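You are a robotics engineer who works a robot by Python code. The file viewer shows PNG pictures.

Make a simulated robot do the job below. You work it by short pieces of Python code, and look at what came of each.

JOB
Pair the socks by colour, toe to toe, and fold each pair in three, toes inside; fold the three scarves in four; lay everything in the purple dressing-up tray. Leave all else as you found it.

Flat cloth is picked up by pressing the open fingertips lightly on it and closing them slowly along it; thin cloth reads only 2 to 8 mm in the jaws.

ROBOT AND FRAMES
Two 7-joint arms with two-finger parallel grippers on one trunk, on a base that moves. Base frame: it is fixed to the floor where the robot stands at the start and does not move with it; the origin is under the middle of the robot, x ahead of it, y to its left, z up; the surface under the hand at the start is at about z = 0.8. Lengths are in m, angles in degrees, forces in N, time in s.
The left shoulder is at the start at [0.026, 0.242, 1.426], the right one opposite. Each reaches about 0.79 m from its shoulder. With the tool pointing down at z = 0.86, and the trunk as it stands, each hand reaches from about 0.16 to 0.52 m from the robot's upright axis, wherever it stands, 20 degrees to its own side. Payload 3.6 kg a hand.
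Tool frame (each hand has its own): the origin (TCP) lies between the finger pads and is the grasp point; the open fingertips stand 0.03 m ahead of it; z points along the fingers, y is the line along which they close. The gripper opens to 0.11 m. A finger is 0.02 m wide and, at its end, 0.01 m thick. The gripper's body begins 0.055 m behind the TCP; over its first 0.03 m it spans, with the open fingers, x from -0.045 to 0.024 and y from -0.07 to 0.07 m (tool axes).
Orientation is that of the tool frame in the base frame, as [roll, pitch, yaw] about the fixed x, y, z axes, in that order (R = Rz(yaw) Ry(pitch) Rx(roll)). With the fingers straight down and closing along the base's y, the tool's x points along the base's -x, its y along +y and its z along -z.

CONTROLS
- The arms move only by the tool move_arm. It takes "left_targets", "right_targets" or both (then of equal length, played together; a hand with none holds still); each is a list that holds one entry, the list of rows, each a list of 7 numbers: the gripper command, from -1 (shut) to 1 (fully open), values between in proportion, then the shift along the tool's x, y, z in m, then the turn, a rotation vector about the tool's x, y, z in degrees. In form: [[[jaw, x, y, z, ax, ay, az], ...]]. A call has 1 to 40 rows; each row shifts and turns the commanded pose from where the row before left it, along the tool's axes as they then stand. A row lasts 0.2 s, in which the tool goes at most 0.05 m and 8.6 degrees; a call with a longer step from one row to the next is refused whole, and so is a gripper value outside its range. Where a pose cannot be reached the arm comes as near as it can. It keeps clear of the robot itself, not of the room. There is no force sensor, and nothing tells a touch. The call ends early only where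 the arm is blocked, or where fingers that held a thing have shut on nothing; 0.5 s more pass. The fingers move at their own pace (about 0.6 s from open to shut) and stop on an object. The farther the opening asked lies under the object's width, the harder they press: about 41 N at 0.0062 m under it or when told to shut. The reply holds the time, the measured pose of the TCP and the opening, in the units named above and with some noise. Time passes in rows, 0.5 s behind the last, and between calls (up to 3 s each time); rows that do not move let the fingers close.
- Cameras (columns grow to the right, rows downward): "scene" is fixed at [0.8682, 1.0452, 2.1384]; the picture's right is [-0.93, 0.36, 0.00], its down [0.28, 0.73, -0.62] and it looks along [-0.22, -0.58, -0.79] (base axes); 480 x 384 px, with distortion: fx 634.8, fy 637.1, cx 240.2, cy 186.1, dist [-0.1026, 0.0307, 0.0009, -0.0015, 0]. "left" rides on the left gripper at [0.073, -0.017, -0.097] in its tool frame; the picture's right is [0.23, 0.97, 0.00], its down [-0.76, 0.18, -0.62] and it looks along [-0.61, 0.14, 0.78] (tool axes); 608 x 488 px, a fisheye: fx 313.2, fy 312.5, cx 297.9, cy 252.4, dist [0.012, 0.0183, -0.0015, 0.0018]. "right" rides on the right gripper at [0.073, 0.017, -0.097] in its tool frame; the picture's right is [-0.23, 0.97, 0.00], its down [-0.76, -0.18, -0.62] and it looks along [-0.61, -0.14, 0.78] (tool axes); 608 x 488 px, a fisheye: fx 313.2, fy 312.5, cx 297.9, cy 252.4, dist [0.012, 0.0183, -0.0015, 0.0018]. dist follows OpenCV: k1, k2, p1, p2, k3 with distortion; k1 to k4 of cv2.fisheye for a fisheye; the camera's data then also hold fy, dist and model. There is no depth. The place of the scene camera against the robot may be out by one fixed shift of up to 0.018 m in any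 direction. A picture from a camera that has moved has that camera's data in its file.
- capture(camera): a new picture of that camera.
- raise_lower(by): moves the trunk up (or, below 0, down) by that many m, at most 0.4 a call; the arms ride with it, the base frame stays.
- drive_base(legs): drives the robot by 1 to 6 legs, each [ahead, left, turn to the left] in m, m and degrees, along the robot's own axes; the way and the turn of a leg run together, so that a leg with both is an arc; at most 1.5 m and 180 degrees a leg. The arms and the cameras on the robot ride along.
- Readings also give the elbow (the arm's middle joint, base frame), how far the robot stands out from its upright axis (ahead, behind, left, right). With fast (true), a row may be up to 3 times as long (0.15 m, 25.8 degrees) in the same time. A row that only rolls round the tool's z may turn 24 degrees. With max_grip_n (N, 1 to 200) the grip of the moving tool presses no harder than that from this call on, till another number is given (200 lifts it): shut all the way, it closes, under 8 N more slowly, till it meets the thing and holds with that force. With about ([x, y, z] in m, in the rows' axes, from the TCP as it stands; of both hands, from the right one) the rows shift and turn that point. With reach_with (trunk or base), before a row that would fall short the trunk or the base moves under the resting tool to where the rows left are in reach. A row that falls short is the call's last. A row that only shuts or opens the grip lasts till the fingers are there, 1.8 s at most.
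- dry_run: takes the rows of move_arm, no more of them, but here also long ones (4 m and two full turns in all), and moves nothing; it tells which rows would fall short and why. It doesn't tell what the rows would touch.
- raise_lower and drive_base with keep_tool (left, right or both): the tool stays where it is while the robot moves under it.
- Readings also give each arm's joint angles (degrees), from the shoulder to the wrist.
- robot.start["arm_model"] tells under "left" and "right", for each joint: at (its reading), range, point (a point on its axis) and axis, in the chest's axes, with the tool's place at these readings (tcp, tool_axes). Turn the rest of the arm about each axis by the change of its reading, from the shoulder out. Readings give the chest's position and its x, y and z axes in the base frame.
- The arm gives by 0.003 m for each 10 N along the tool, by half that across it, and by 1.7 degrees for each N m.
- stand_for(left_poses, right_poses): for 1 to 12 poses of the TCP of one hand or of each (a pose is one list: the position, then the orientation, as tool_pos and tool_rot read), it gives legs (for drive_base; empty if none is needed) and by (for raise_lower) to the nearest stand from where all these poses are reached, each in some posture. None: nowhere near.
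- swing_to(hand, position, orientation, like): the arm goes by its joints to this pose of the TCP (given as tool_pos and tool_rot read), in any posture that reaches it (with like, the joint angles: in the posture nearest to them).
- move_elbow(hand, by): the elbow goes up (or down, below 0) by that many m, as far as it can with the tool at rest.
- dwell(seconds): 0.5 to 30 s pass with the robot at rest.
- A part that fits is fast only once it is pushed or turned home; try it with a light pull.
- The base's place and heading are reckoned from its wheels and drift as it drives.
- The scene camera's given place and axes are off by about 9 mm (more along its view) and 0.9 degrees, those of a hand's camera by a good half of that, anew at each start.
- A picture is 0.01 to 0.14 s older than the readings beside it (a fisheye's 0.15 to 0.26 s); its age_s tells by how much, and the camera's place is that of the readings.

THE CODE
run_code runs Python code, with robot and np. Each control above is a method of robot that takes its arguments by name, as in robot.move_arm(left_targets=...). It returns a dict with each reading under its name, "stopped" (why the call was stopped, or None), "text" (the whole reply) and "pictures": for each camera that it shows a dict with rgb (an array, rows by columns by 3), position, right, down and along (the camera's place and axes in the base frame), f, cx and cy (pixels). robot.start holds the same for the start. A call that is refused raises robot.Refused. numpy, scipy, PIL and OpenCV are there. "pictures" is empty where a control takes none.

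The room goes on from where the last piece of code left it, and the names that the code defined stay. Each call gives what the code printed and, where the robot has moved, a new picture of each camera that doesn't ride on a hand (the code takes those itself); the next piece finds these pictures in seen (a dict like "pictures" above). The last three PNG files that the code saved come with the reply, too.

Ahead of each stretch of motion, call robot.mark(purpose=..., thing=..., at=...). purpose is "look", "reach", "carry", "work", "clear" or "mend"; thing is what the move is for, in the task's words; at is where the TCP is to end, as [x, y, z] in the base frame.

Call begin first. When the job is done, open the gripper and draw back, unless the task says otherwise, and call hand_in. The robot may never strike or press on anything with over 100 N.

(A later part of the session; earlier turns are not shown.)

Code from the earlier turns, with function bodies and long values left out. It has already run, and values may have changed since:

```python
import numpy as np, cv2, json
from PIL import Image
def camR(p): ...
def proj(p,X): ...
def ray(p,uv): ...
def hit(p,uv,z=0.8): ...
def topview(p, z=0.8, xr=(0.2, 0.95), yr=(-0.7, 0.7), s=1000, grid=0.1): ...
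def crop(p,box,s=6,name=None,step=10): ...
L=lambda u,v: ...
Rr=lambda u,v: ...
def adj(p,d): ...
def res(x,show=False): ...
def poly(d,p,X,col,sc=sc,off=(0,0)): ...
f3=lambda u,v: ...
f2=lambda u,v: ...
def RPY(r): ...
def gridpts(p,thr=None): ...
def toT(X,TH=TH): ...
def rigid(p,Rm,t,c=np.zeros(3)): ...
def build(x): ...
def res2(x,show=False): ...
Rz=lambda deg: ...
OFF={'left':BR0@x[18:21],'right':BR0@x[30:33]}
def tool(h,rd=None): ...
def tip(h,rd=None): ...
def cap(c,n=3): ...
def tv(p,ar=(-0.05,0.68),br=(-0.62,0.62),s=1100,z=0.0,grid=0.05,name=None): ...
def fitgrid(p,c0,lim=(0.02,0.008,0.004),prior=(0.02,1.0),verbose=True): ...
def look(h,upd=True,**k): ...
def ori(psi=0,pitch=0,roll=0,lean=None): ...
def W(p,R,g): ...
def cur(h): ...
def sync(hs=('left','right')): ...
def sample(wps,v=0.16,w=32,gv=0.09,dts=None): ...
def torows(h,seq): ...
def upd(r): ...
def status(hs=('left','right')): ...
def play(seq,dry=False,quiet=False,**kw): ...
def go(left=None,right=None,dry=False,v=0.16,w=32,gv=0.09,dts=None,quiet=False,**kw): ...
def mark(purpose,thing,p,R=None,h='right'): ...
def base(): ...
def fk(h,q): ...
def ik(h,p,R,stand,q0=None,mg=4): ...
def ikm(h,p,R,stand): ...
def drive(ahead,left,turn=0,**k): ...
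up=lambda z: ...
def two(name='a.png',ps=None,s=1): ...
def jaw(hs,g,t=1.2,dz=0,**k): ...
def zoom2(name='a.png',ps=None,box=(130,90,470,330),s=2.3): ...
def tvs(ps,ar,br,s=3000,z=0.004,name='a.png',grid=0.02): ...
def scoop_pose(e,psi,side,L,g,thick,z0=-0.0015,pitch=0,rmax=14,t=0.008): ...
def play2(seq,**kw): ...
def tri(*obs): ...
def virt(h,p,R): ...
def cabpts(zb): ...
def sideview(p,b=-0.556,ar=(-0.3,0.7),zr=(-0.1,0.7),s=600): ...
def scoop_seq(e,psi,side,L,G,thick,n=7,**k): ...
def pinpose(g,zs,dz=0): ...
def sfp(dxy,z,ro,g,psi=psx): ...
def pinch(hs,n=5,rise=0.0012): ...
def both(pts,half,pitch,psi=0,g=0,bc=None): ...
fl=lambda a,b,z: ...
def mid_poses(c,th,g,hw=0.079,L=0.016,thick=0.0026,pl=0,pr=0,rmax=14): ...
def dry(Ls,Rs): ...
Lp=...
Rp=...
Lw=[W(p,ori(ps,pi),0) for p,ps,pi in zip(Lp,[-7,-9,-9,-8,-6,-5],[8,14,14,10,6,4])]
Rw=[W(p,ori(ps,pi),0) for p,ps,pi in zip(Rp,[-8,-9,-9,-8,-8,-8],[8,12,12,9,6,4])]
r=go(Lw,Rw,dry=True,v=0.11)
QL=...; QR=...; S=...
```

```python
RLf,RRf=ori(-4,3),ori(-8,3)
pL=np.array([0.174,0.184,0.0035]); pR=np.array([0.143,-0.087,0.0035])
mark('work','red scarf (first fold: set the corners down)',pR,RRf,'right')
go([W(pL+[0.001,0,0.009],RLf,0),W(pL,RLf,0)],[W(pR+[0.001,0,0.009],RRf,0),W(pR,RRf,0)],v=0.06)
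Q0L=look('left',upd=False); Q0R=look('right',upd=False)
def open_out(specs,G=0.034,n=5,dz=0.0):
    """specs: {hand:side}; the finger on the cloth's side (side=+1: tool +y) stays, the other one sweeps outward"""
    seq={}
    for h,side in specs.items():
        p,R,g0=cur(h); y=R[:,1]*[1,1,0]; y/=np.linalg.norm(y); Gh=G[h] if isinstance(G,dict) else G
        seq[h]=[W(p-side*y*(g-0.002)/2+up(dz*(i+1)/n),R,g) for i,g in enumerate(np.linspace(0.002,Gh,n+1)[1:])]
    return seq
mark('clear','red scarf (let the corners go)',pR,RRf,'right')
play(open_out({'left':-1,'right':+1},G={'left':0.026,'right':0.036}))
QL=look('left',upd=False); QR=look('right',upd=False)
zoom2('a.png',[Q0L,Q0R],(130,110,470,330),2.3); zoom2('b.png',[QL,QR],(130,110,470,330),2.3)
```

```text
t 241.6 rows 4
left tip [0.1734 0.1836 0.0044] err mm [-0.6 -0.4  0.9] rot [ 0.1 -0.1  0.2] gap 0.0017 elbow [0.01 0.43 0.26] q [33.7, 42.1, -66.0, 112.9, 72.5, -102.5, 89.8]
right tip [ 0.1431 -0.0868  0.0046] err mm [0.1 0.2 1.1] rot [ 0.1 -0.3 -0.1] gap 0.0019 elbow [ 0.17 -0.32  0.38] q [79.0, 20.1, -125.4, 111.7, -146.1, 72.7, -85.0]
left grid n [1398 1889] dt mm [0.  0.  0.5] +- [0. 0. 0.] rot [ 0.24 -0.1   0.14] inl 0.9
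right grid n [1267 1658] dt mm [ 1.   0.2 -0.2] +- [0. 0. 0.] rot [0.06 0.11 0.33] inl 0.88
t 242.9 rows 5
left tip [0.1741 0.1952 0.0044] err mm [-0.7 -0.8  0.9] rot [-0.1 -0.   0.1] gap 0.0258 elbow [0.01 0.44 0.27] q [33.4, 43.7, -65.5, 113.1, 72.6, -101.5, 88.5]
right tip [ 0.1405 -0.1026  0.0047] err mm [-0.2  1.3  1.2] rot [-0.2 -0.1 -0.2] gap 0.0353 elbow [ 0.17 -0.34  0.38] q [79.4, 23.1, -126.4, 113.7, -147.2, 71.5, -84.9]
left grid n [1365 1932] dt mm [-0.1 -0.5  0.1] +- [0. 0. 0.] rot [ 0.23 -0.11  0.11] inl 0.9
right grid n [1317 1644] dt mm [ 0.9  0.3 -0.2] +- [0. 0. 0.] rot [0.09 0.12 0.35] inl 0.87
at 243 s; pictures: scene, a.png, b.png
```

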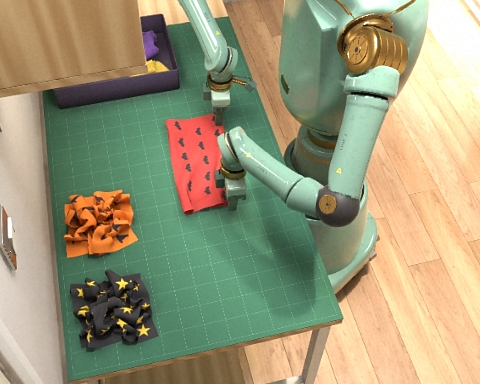

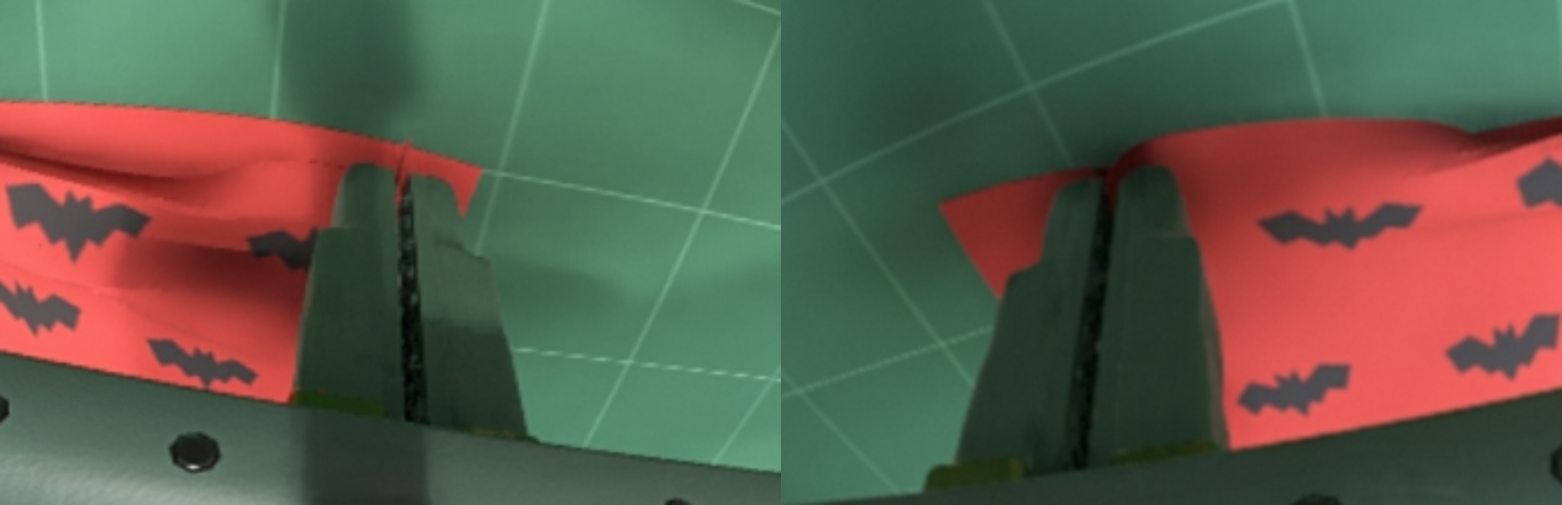

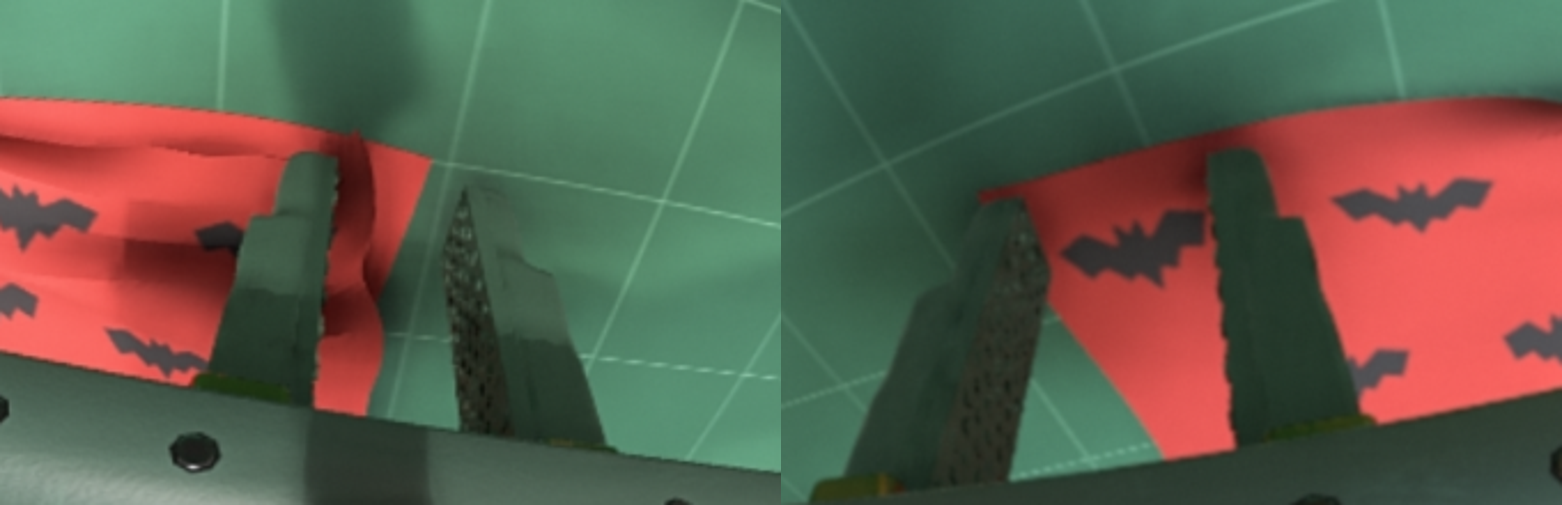

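```python
pl,Rl,gl=cur('left'); pr,Rr,gr=cur('right')
Lw=[W(pl+up(.022),Rl,gl),W((0.225,0.17,0.065),ori(-45,3),0.03),W((0.295,0.10,0.075),ori(-90,3,-3),0.03)]
Rw=[W(pr+up(.022),Rr,gr),W((0.14,-0.06,0.06),ori(-48,3),0.032),W((0.142,0.02,0.06),ori(-90,0,5),0.03)]
r=go(Lw,Rw,dry=True,w=38)
if 'every row' in r['text']:
    mark('reach','red scarf (middles of the long edges)',Rw[-1][0],Rw[-1][1],'right')
    go(Lw,Rw,w=38)
    QL=look('left'); QR=look('right')
    two(s=1.3)
    S=cap('scene',3); crop(S,(120,50,320,230),5,'c.png')
    tvs([QL,QR],(0.11,0.35),(-0.14,0.22),2100,0.002,'b.png',0.02)
```

```text
17 rows: every row is in reach
t 247.0 rows 17
left tip [0.2945 0.0995 0.0759] err mm [-0.5 -0.5  0.9] rot [-0.  -0.  -0.1] gap 0.0289 elbow [0.12 0.34 0.3 ] q [55.5, 21.9, -66.0, 85.7, 95.1, -113.2, 1.7]
right tip [0.1419 0.0199 0.0599] err mm [-0.1 -0.1 -0.1] rot [ 0.1  0.  -0.1] gap 0.0296 elbow [ 0.18 -0.25  0.36] q [73.8, 7.5, -109.0, 106.6, -149.3, 93.2, -10.5]
left grid n [1680 1252] dt mm [ 1.7  3.  -0.6] +- [0.1 0.1 0. ] rot [ 0.05 -0.04  0.54] inl 0.95
right grid n [1712 1288] dt mm [ 1.8  0.2 -0.2] +- [0.1 0.  0. ] rot [ 0.38 -0.09  0.35] inl 0.83
at 247 s; pictures: scene, a.png, c.png, b.png
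```

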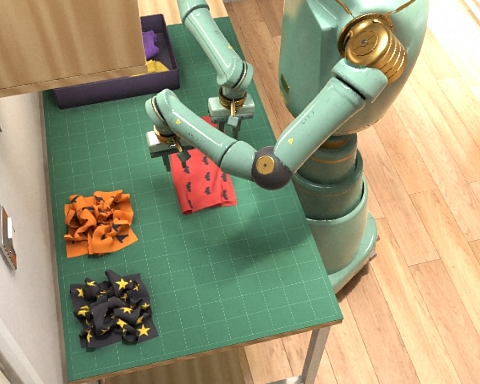

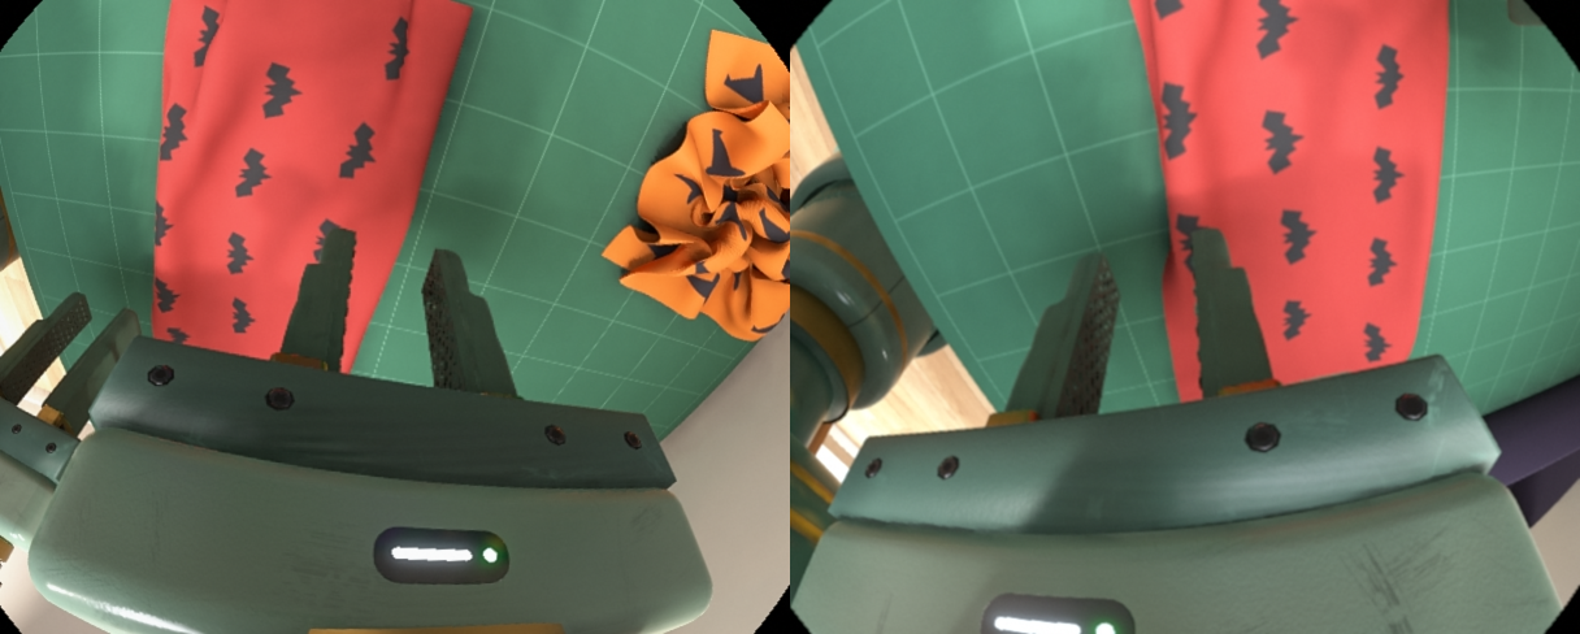

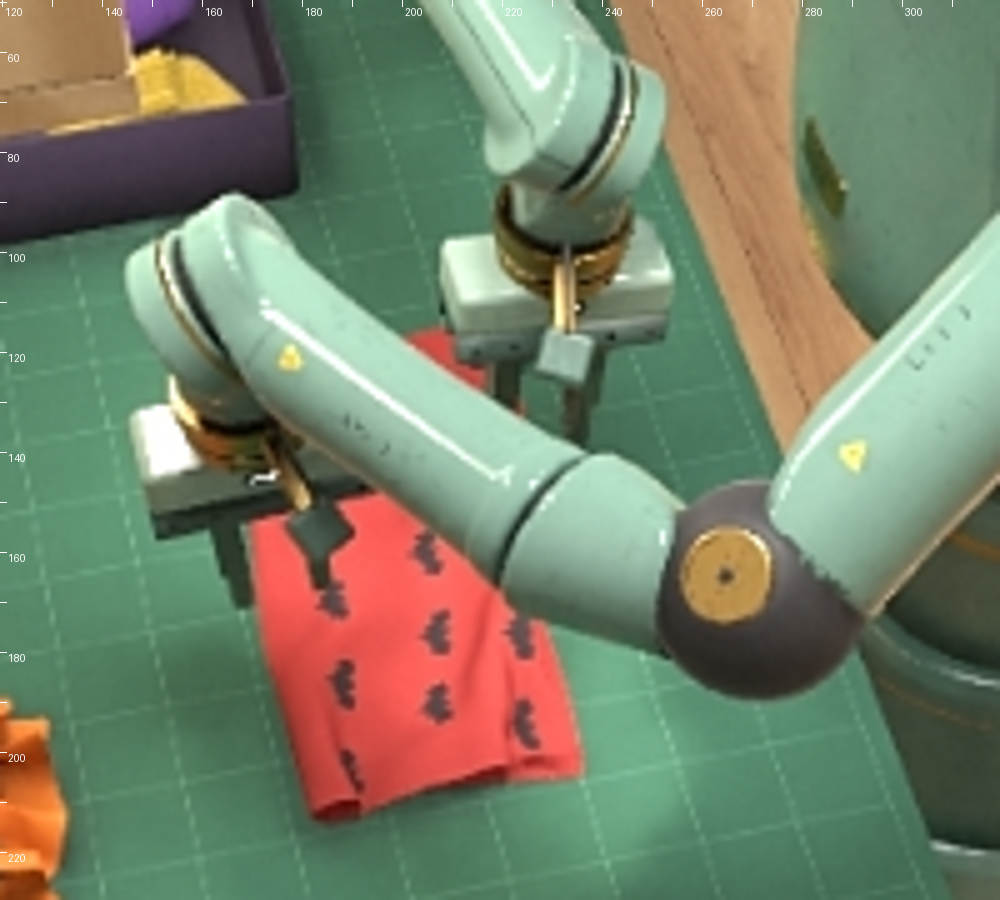

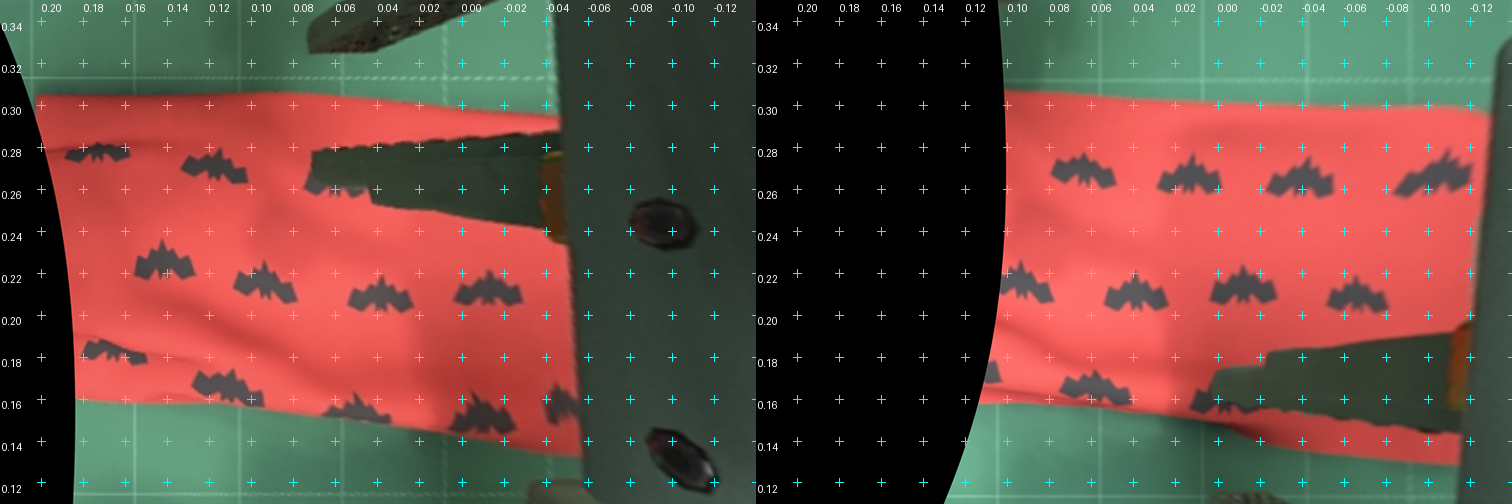

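```python
a=np.array(crop(QR,(230,0,400,320),3)); b=np.array(crop(QL,(80,0,250,320),3))
Image.fromarray(np.hstack([b,a])).save('a.png')
import cv2
def enh(p,box,s=4,name=None):
    im=np.array(Image.fromarray(p['rgb']).crop(box)).astype(np.float32)
    r=im[...,0]*0.6+im[...,1]*0.4
    r=cv2.resize(r,None,fx=s,fy=s,interpolation=cv2.INTER_CUBIC)
    h=r-cv2.GaussianBlur(r,(0,0),6*s)*0.8
    lo,hi=np.percentile(h,[3,99]); o=np.clip((h-lo)/(hi-lo),0,1)*255
    o=o.astype(np.uint8)
    if name: Image.fromarray(o).save(name)
    return o
Image.fromarray(np.hstack([enh(QL,(80,0,250,320),3),enh(QR,(230,0,400,320),3)])).save('b.png')
crop(S,(195,160,250,220),14,'c.png')
```

```text
at 247 s; pictures: a.png, b.png, c.png
```

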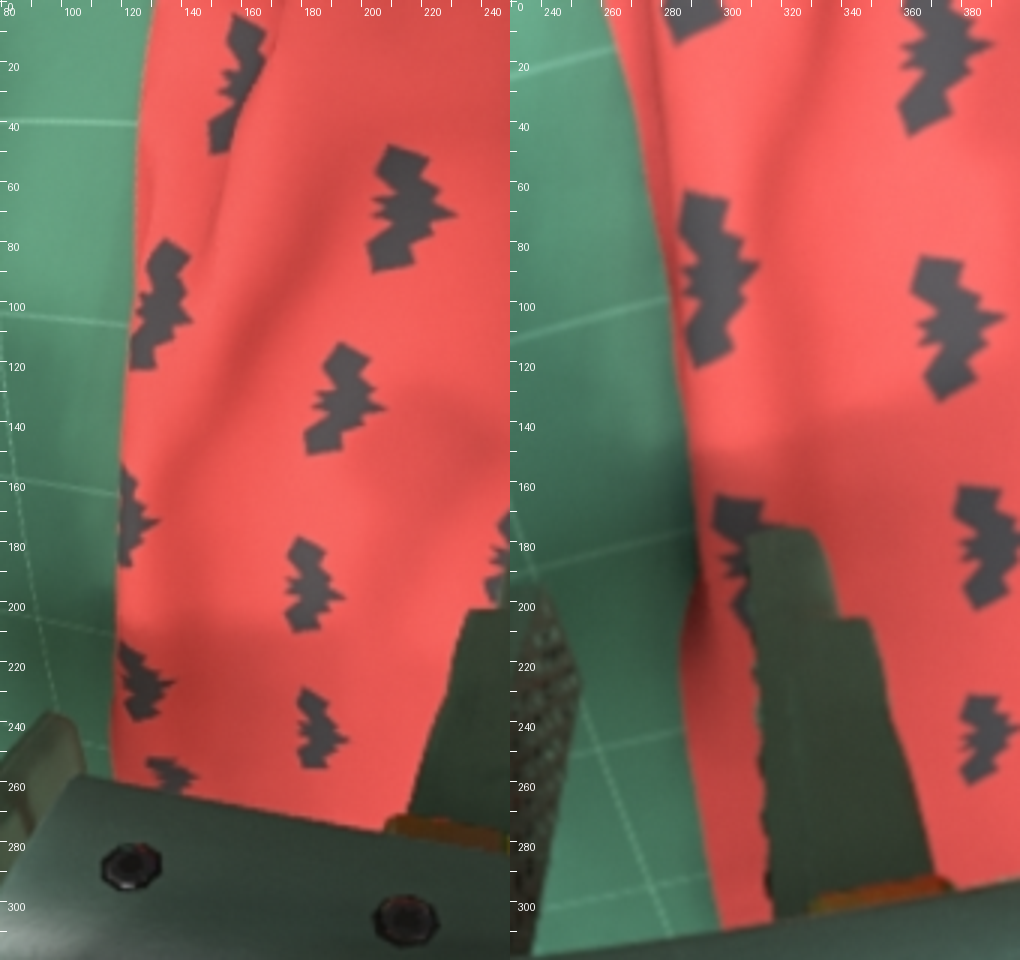

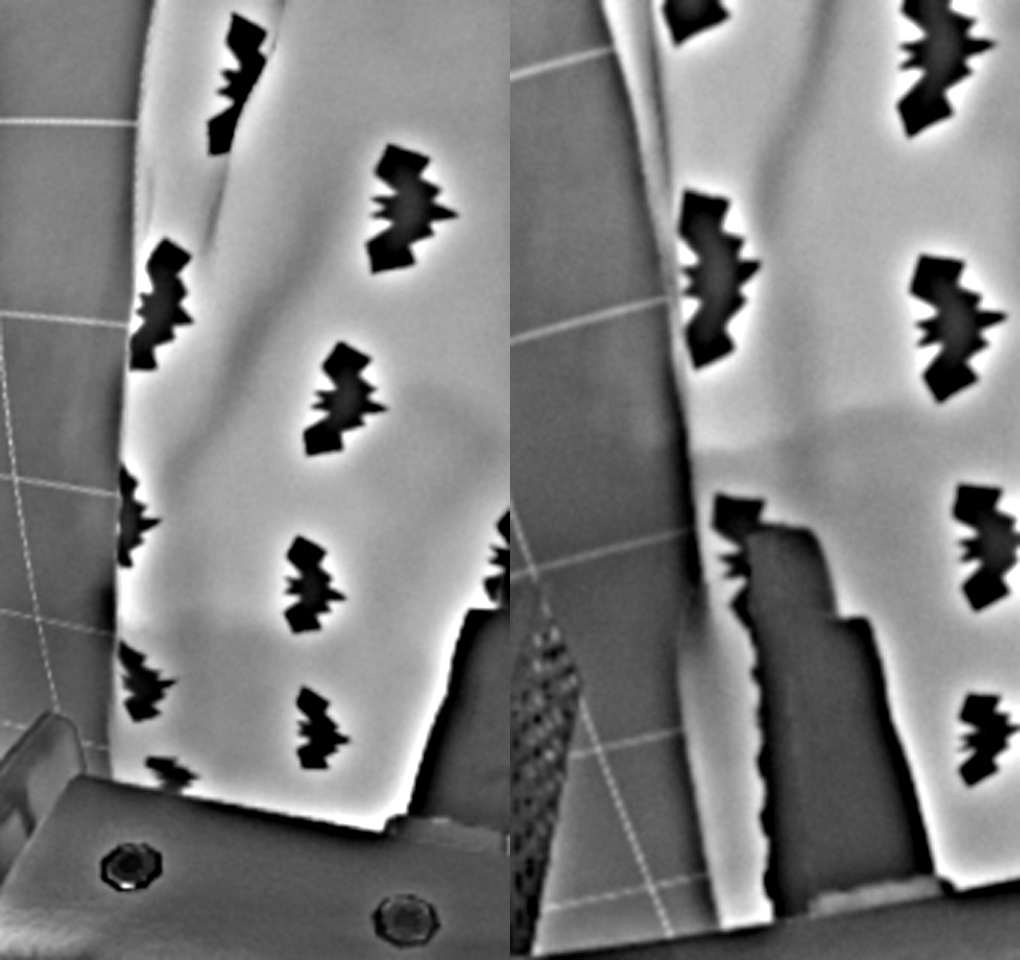

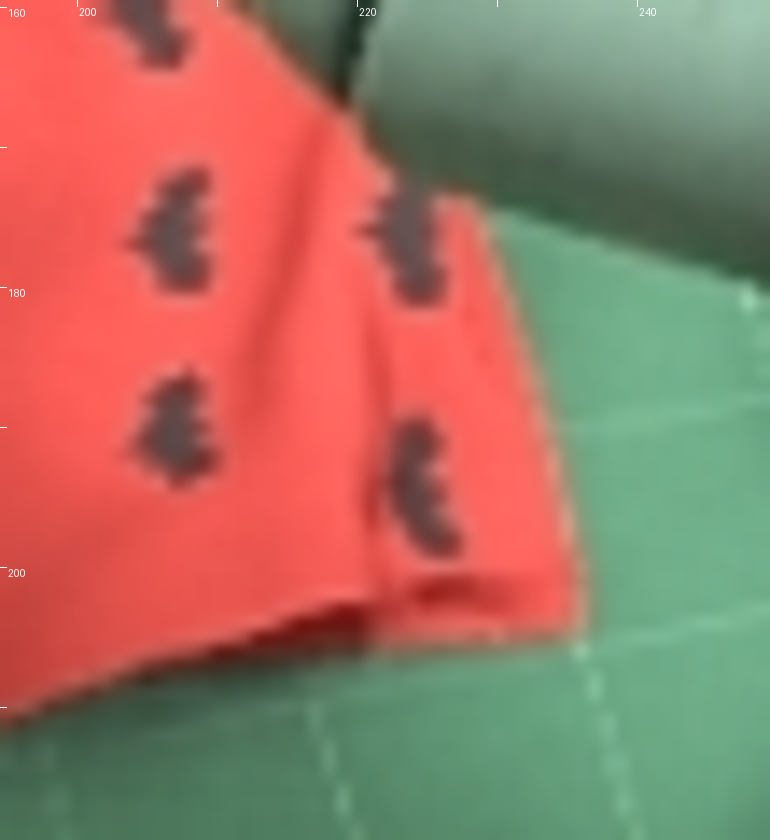

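```python
RS=ori(-90,0,12)
fe=lambda a,b,z:W(np.array([a,b,z])+RS[:,1]*0.022,RS,0.03)
Lw=[fe(0.25,0.065,0.03),fe(0.248,0.062,0.002),fe(0.26,0.062,0.0017),fe(0.274,0.062,0.002),fe(0.276,0.06,0.03)]
r=go(Lw,None,dry=True)
if 'every row' in r['text']:
    mark('work','red scarf (smooth the upper layer toward the fold)',Lw[-1][0],RS,'left')
    go(Lw,None,v=[0.1,0.05,0.03,0.03,0.07])
    QL=look('left'); QR=look('right',upd=False)
    two(s=1.3)
    S=cap('scene',3); crop(S,(120,50,320,230),5,'c.png')
    tvs([QL,QR],(0.11,0.35),(-0.14,0.22),2100,0.002,'b.png',0.02)
```

```text
7 rows: every row is in reach
t 251.3 rows 15
left tip [0.297  0.0598 0.0354] err mm [-0.5 -0.2  0.8] rot [-0.1  0.2 -0. ] gap 0.0289 elbow [0.18 0.31 0.39] q [80.2, 16.0, -113.2, 89.4, 81.6, -73.0, 15.9]
left grid n [1024  908] dt mm [ 2.  -0.1 -1.1] +- [0.1 0.1 0.1] rot [-0.02 -0.22 -0.1 ] inl 0.85
right grid n [1162  970] dt mm [-0.1  0.3  0.3] +- [0.1 0.1 0.1] rot [ 0.46 -0.14  0.42] inl 0.78
at 251 s; pictures: scene, a.png, c.png, b.png
```

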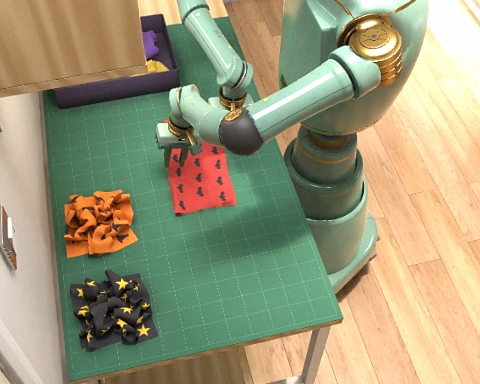

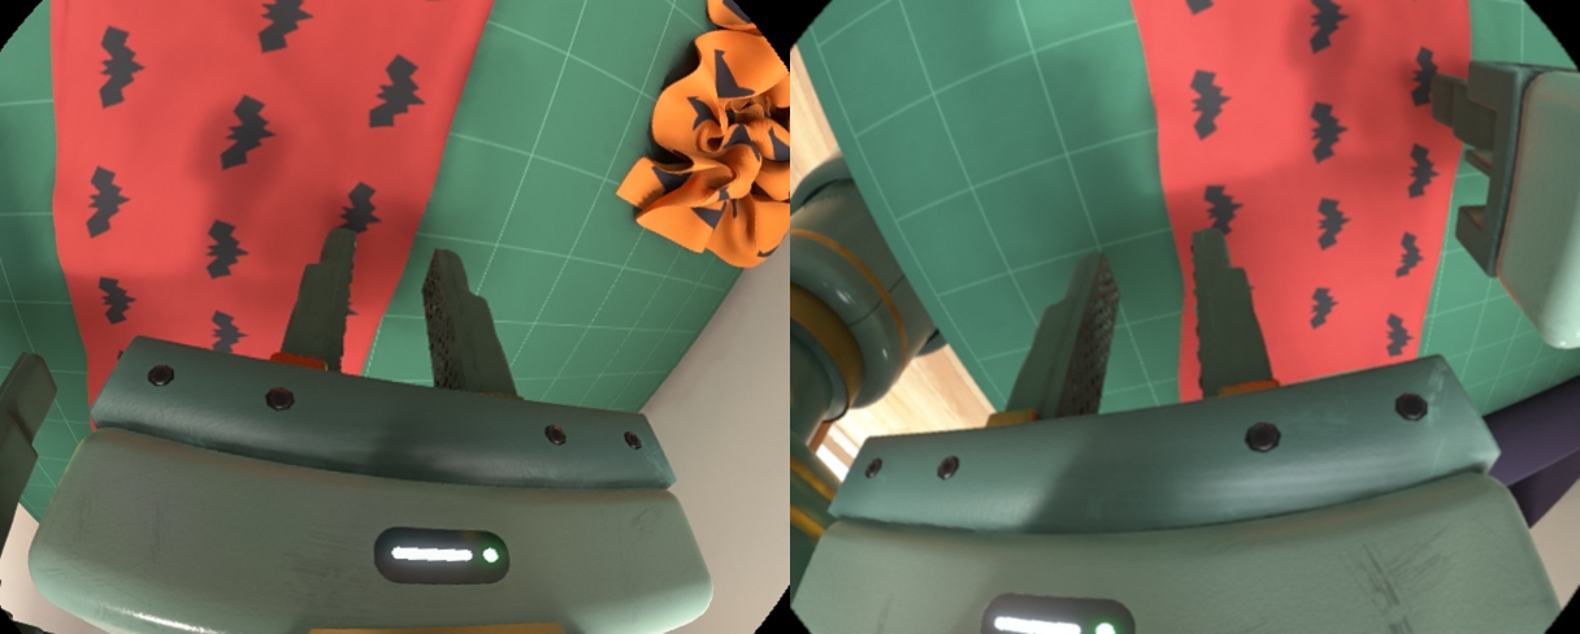

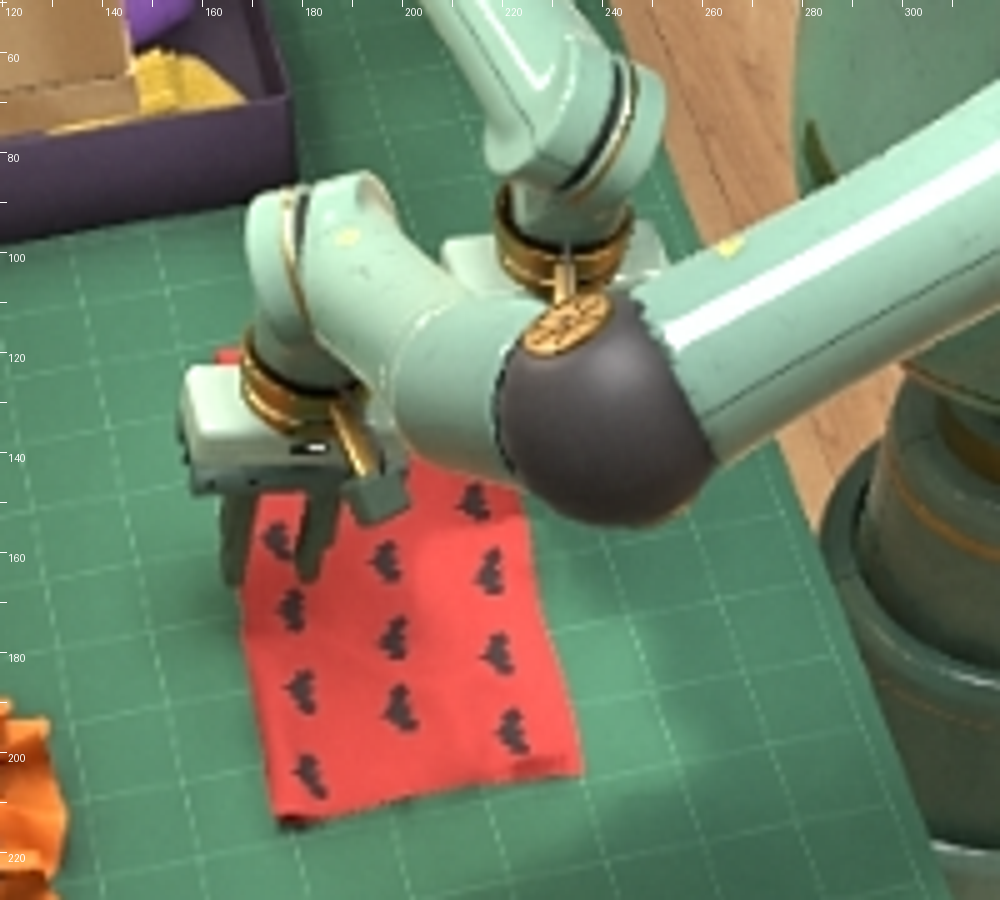

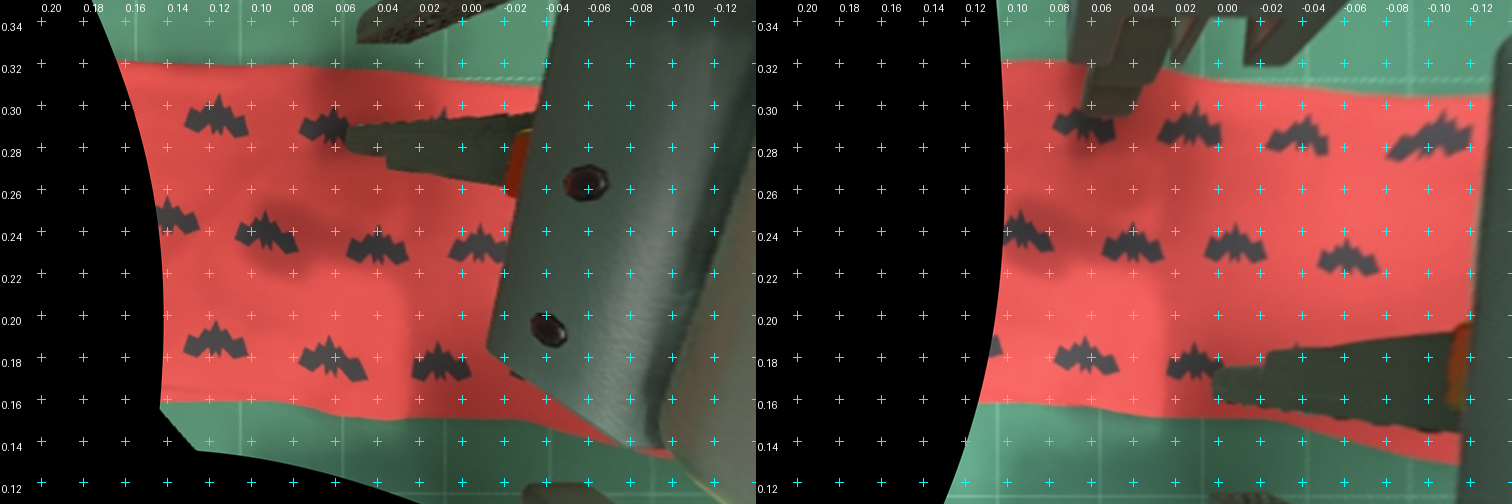

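```python
eN=(0.151,0.036); eF=(0.316,0.036); TH=0.0026
aL=dict(e=eF,psi=-90,side=-1,L=0.018,thick=TH); aR=dict(e=eN,psi=-90,side=+1,L=0.022,thick=TH)
GL,GR=0.03,0.034
wl=scoop_pose(g=GL,z0=-0.0005,**aL); wr=scoop_pose(g=GR,z0=-0.0005,**aR)
print(wl[0],wr[0])
Lw=[W(wl[0]+up(.02),wl[1],GL),wl]; Rw=[W(wr[0]+up(.02),wr[1],GR),wr]
r=go(Lw,Rw,dry=True)
if 'every row' in r['text']:
    mark('reach','red scarf (middles of the long edges)',wr[0],wr[1],'right')
    go(Lw,Rw,v=[0.1,0.05])
    QL=look('left',upd=False); QR=look('right',upd=False)
    two(s=1.3)
```

```text
[0.313      0.036      0.00107368] [0.156      0.036      0.00104762]
5 rows: every row is in reach
t 253.0 rows 7
left tip [0.3122 0.0356 0.0024] err mm [-0.8 -0.4  1.3] rot [-0.2 -0.  -0.1] gap 0.0289 elbow [0.17 0.24 0.36] q [73.6, 5.1, -106.9, 60.0, 105.4, -77.7, -9.6]
right tip [0.156  0.0358 0.0033] err mm [ 0.  -0.2  2.3] rot [ 0.   0.  -0.1] gap 0.0323 elbow [ 0.16 -0.23  0.33] q [67.5, 3.9, -110.1, 93.2, -148.5, 86.2, -14.5]
left grid n [1247 1040] dt mm [ 0.  -0.2  4.7] +- [0.  0.  0.1] rot [ 0.01  0.03 -0.11] inl 0.86
right grid n [934 894] dt mm [0.  0.9 0.5] +- [0.  0.  0.1] rot [ 0.56 -0.13  0.41] inl 0.78
at 253 s; pictures: scene, a.png
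```

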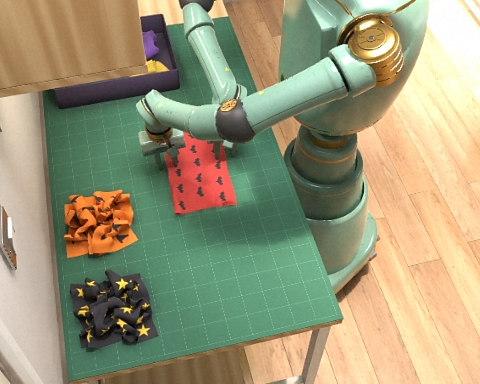

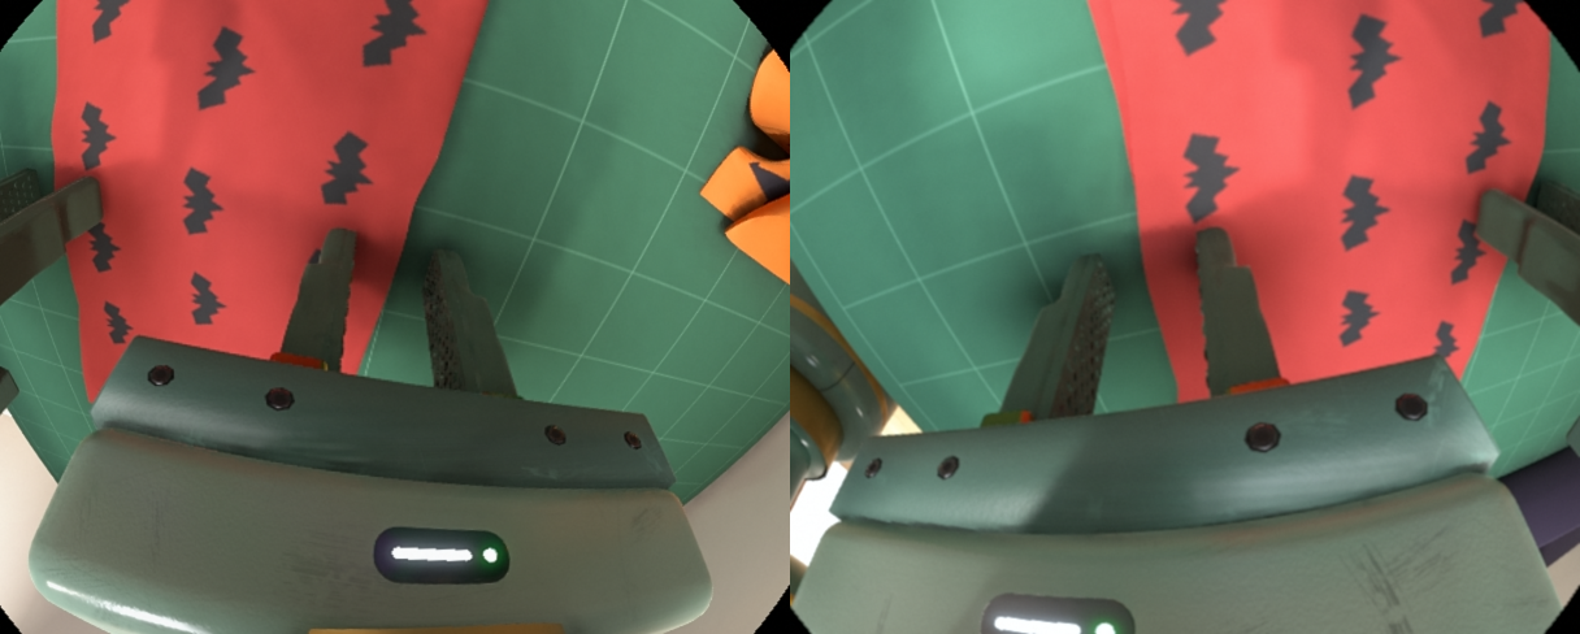

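```python
QL=look('left',upd=False); QL=look('left',upd=True); QR=look('right',upd=False)
print(OFF, tip('left'), cur('left')[0])
go([wl],None,v=0.03)
QL=look('left',upd=False)
zoom2('a.png',[QL,QR],(200,110,420,330),3.4)
```

```text
left grid n [1264 1042] dt mm [ 0.  -0.2  4.7] +- [0.  0.  0.1] rot [ 0.01  0.03 -0.11] inl 0.86
left grid n [1238 1048] dt mm [-0.  -0.2  4.7] +- [0.  0.  0.1] rot [ 0.01  0.03 -0.11] inl 0.86
right grid n [937 904] dt mm [0.  0.9 0.5] +- [0.  0.  0.1] rot [ 0.55 -0.12  0.41] inl 0.78
{'left': array([ 0.00063789, -0.00179945,  0.00168976]), 'right': array([ 0.0012395 , -0.00080674,  0.00177928])} [0.31224338 0.03540301 0.00705229] [0.31299972 0.03584157 0.0057588 ]
t 254.2 rows 3
left tip [0.3126 0.0354 0.0068] err mm [-0.4 -0.6  5.8] rot [-0.6 -0.1 -0.1] gap 0.0281 elbow [0.17 0.25 0.36] q [73.6, 5.2, -106.9, 60.2, 104.9, -77.4, -9.5]
left grid n [1250 1013] dt mm [-0.7  0.4 -3.2] +- [0.  0.  0.1] rot [ 0.07 -0.05 -0.07] inl 0.86
at 254 s; pictures: scene, a.png
```

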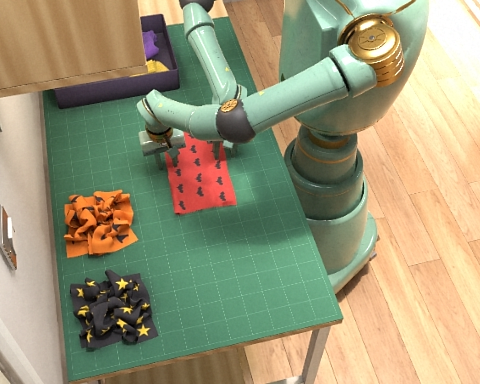

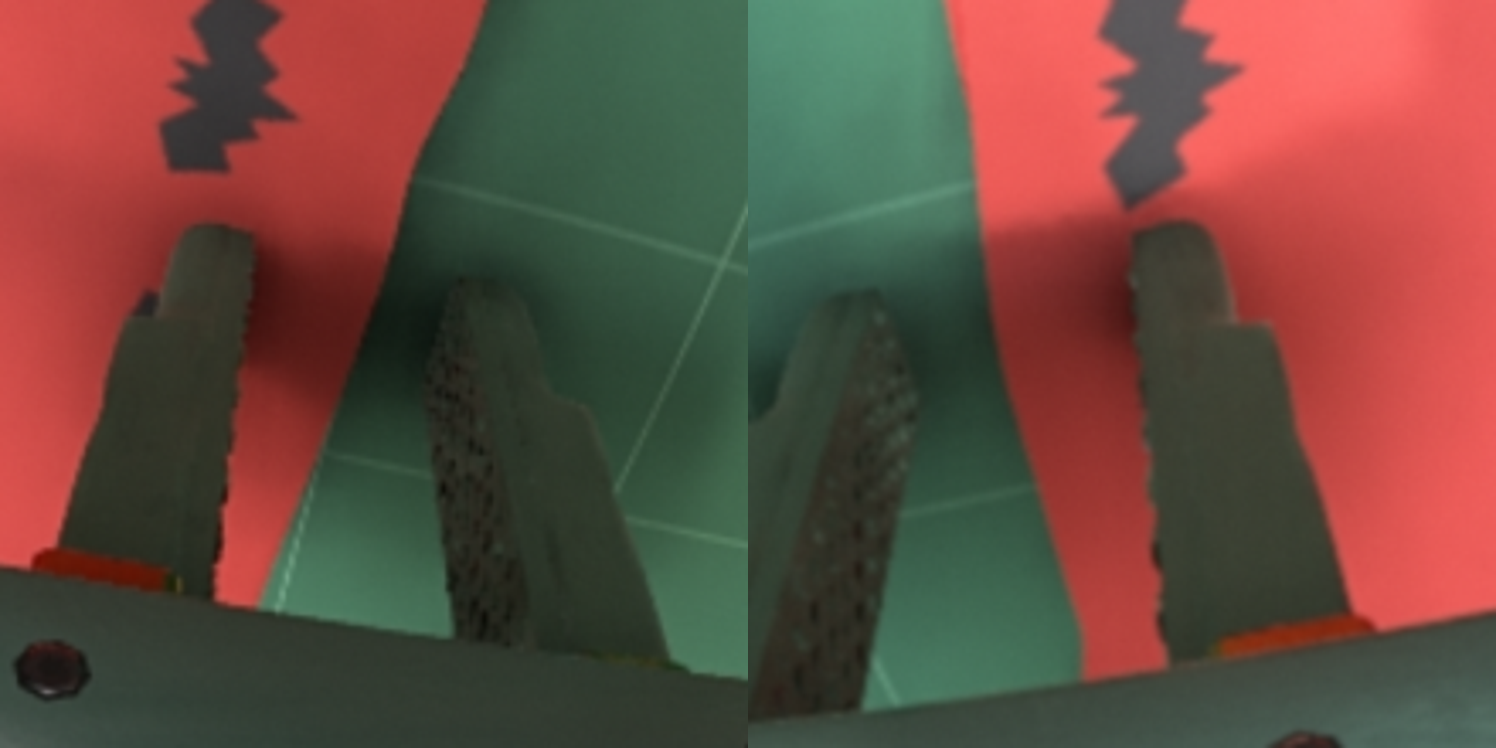

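```python
OFF['left'][2]-=0.002
seq={'left':scoop_seq(G=GL,n=7,z0=-0.0005,**aL),'right':scoop_seq(G=GR,n=7,z0=-0.0005,**aR)}
mark('work','red scarf (grip both layers at the middle)',seq['right'][-1][0],seq['right'][-1][1],'right')
play2(seq)
QL=look('left',upd=False); QR=look('right',upd=False)
zoom2('a.png',[QL,QR],(200,90,420,310),3.4)
```

```text
t 256.2
left tip [0.2996 0.0332 0.0072] err mm [-1.4 -2.8  4.5] rot [-0.1 -0.3  0.1] gap 0.0021 elbow [0.17 0.23 0.35] q [72.2, 3.0, -104.4, 53.7, 113.7, -84.1, -14.1]
right tip [0.1695 0.0362 0.0076] err mm [-0.5  0.2  4.9] rot [-0.4 -0.2 -0.1] gap 0.0023 elbow [ 0.17 -0.22  0.34] q [72.1, 1.3, -116.6, 95.2, -152.4, 84.1, -5.1]
left grid n [1368 1230] dt mm [-0.7  0.3 -1. ] +- [0. 0. 0.] rot [ 0.15 -0.02 -0.07] inl 0.83
right grid n [1057 1013] dt mm [-0.7  0.9  0.5] +- [0. 0. 0.] rot [ 0.48 -0.04  0.48] inl 0.81
at 256 s; pictures: scene, a.png
```

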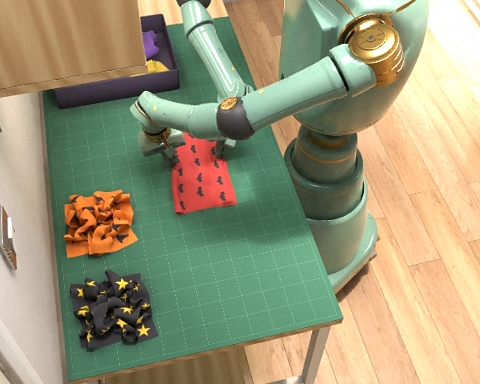

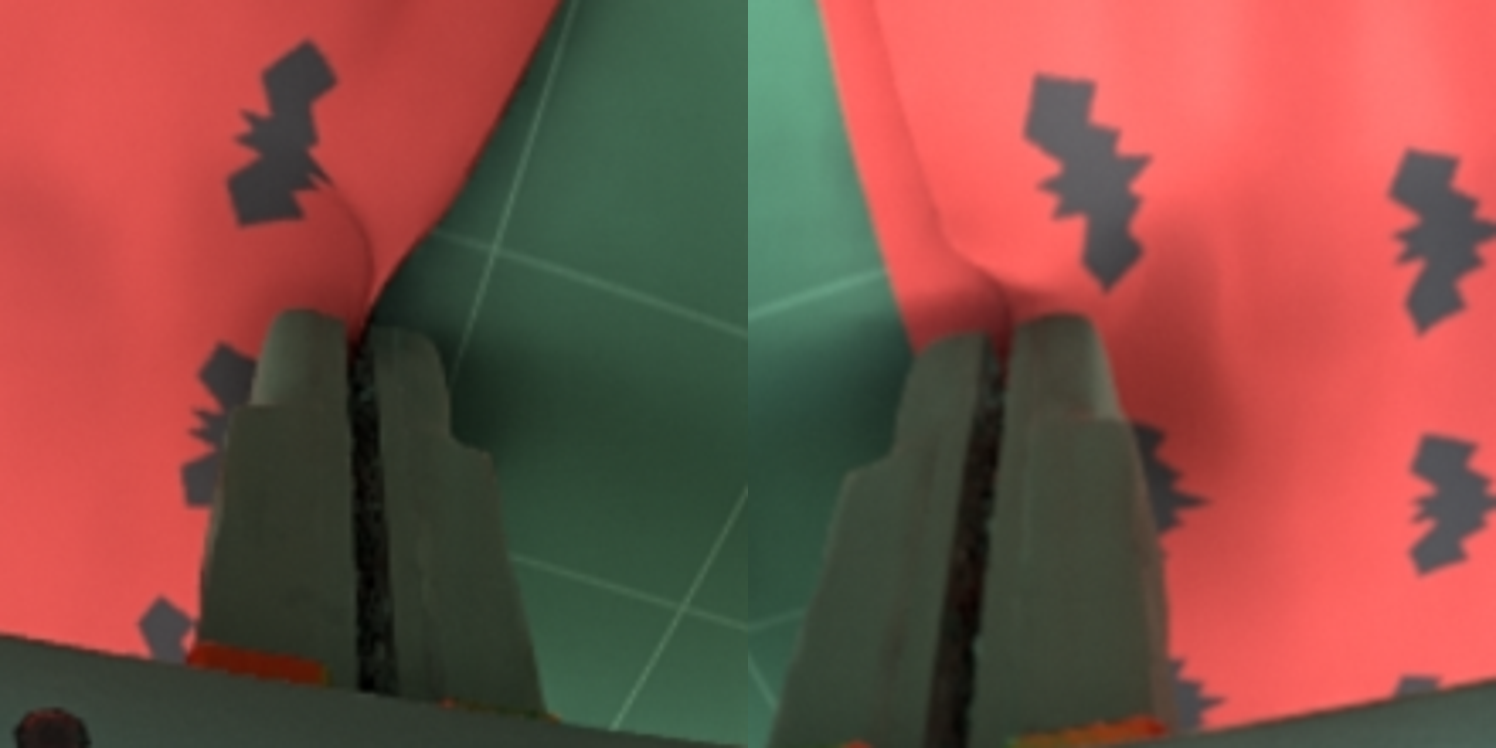

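```python
print(hit(QR,[(247.6,191.5),(222,92),(238,92),(270,165)],0.002))
pl,Rl,_=cur('left')
RLn=ori(-90,0,-19); wl2=W(pl+up(0.003),RLn,0)
RRn=ori(-90,0,2); g=0.022
wr2=W((0.1645+g/2,0.036,0.0015),RRn,g)
p0,R0_,_=cur('right')
Rw=[W(p0+[0.002,0,0.001],ori(-90,0,8),0.009),wr2]; Lw=[W(pl+up(.002),ori(-90,0,-16),0),wl2]
r=go(Lw,Rw,dry=True)
if 'every row' in r['text']:
    mark('mend','red scarf (grip the lower layer too)',wr2[0],RRn,'right')
    go(Lw,Rw,dts=[0.6,0.8])
    QL=look('left',upd=False); QR=look('right',upd=False)
    zoom2('a.png',[QL,QR],(200,90,420,310),3.4); two('b.png',s=1.3)
```

```text
[[0.15615688 0.04528116 0.002     ]
 [0.1589658  0.09164386 0.002     ]
 [0.16508928 0.08967213 0.002     ]
 [0.16934451 0.05456616 0.002     ]]
4 rows: every row is in reach
t 258.2 rows 7
left tip [0.3007 0.0351 0.0075] err mm [-0.3 -0.9  1.7] rot [-0.3 -0.1 -0.2] gap 0.0021 elbow [0.16 0.19 0.34] q [69.7, -4.2, -100.6, 35.1, 123.3, -94.9, -22.3]
right tip [0.175  0.0361 0.0037] err mm [-0.5  0.1  2.2] rot [-0.1 -0.1  0.1] gap 0.0222 elbow [ 0.17 -0.23  0.34] q [71.1, 2.6, -112.5, 89.0, -140.3, 80.9, -15.6]
left grid n [1271 1141] dt mm [-0.6  0.3 -0.8] +- [0. 0. 0.] rot [ 0.13  0.09 -0.08] inl 0.85
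right grid n [1019  883] dt mm [-0.3  1.   0.5] +- [0.1 0.  0. ] rot [ 0.4  -0.55  0.72] inl 0.8
at 258 s; pictures: scene, a.png, b.png
```

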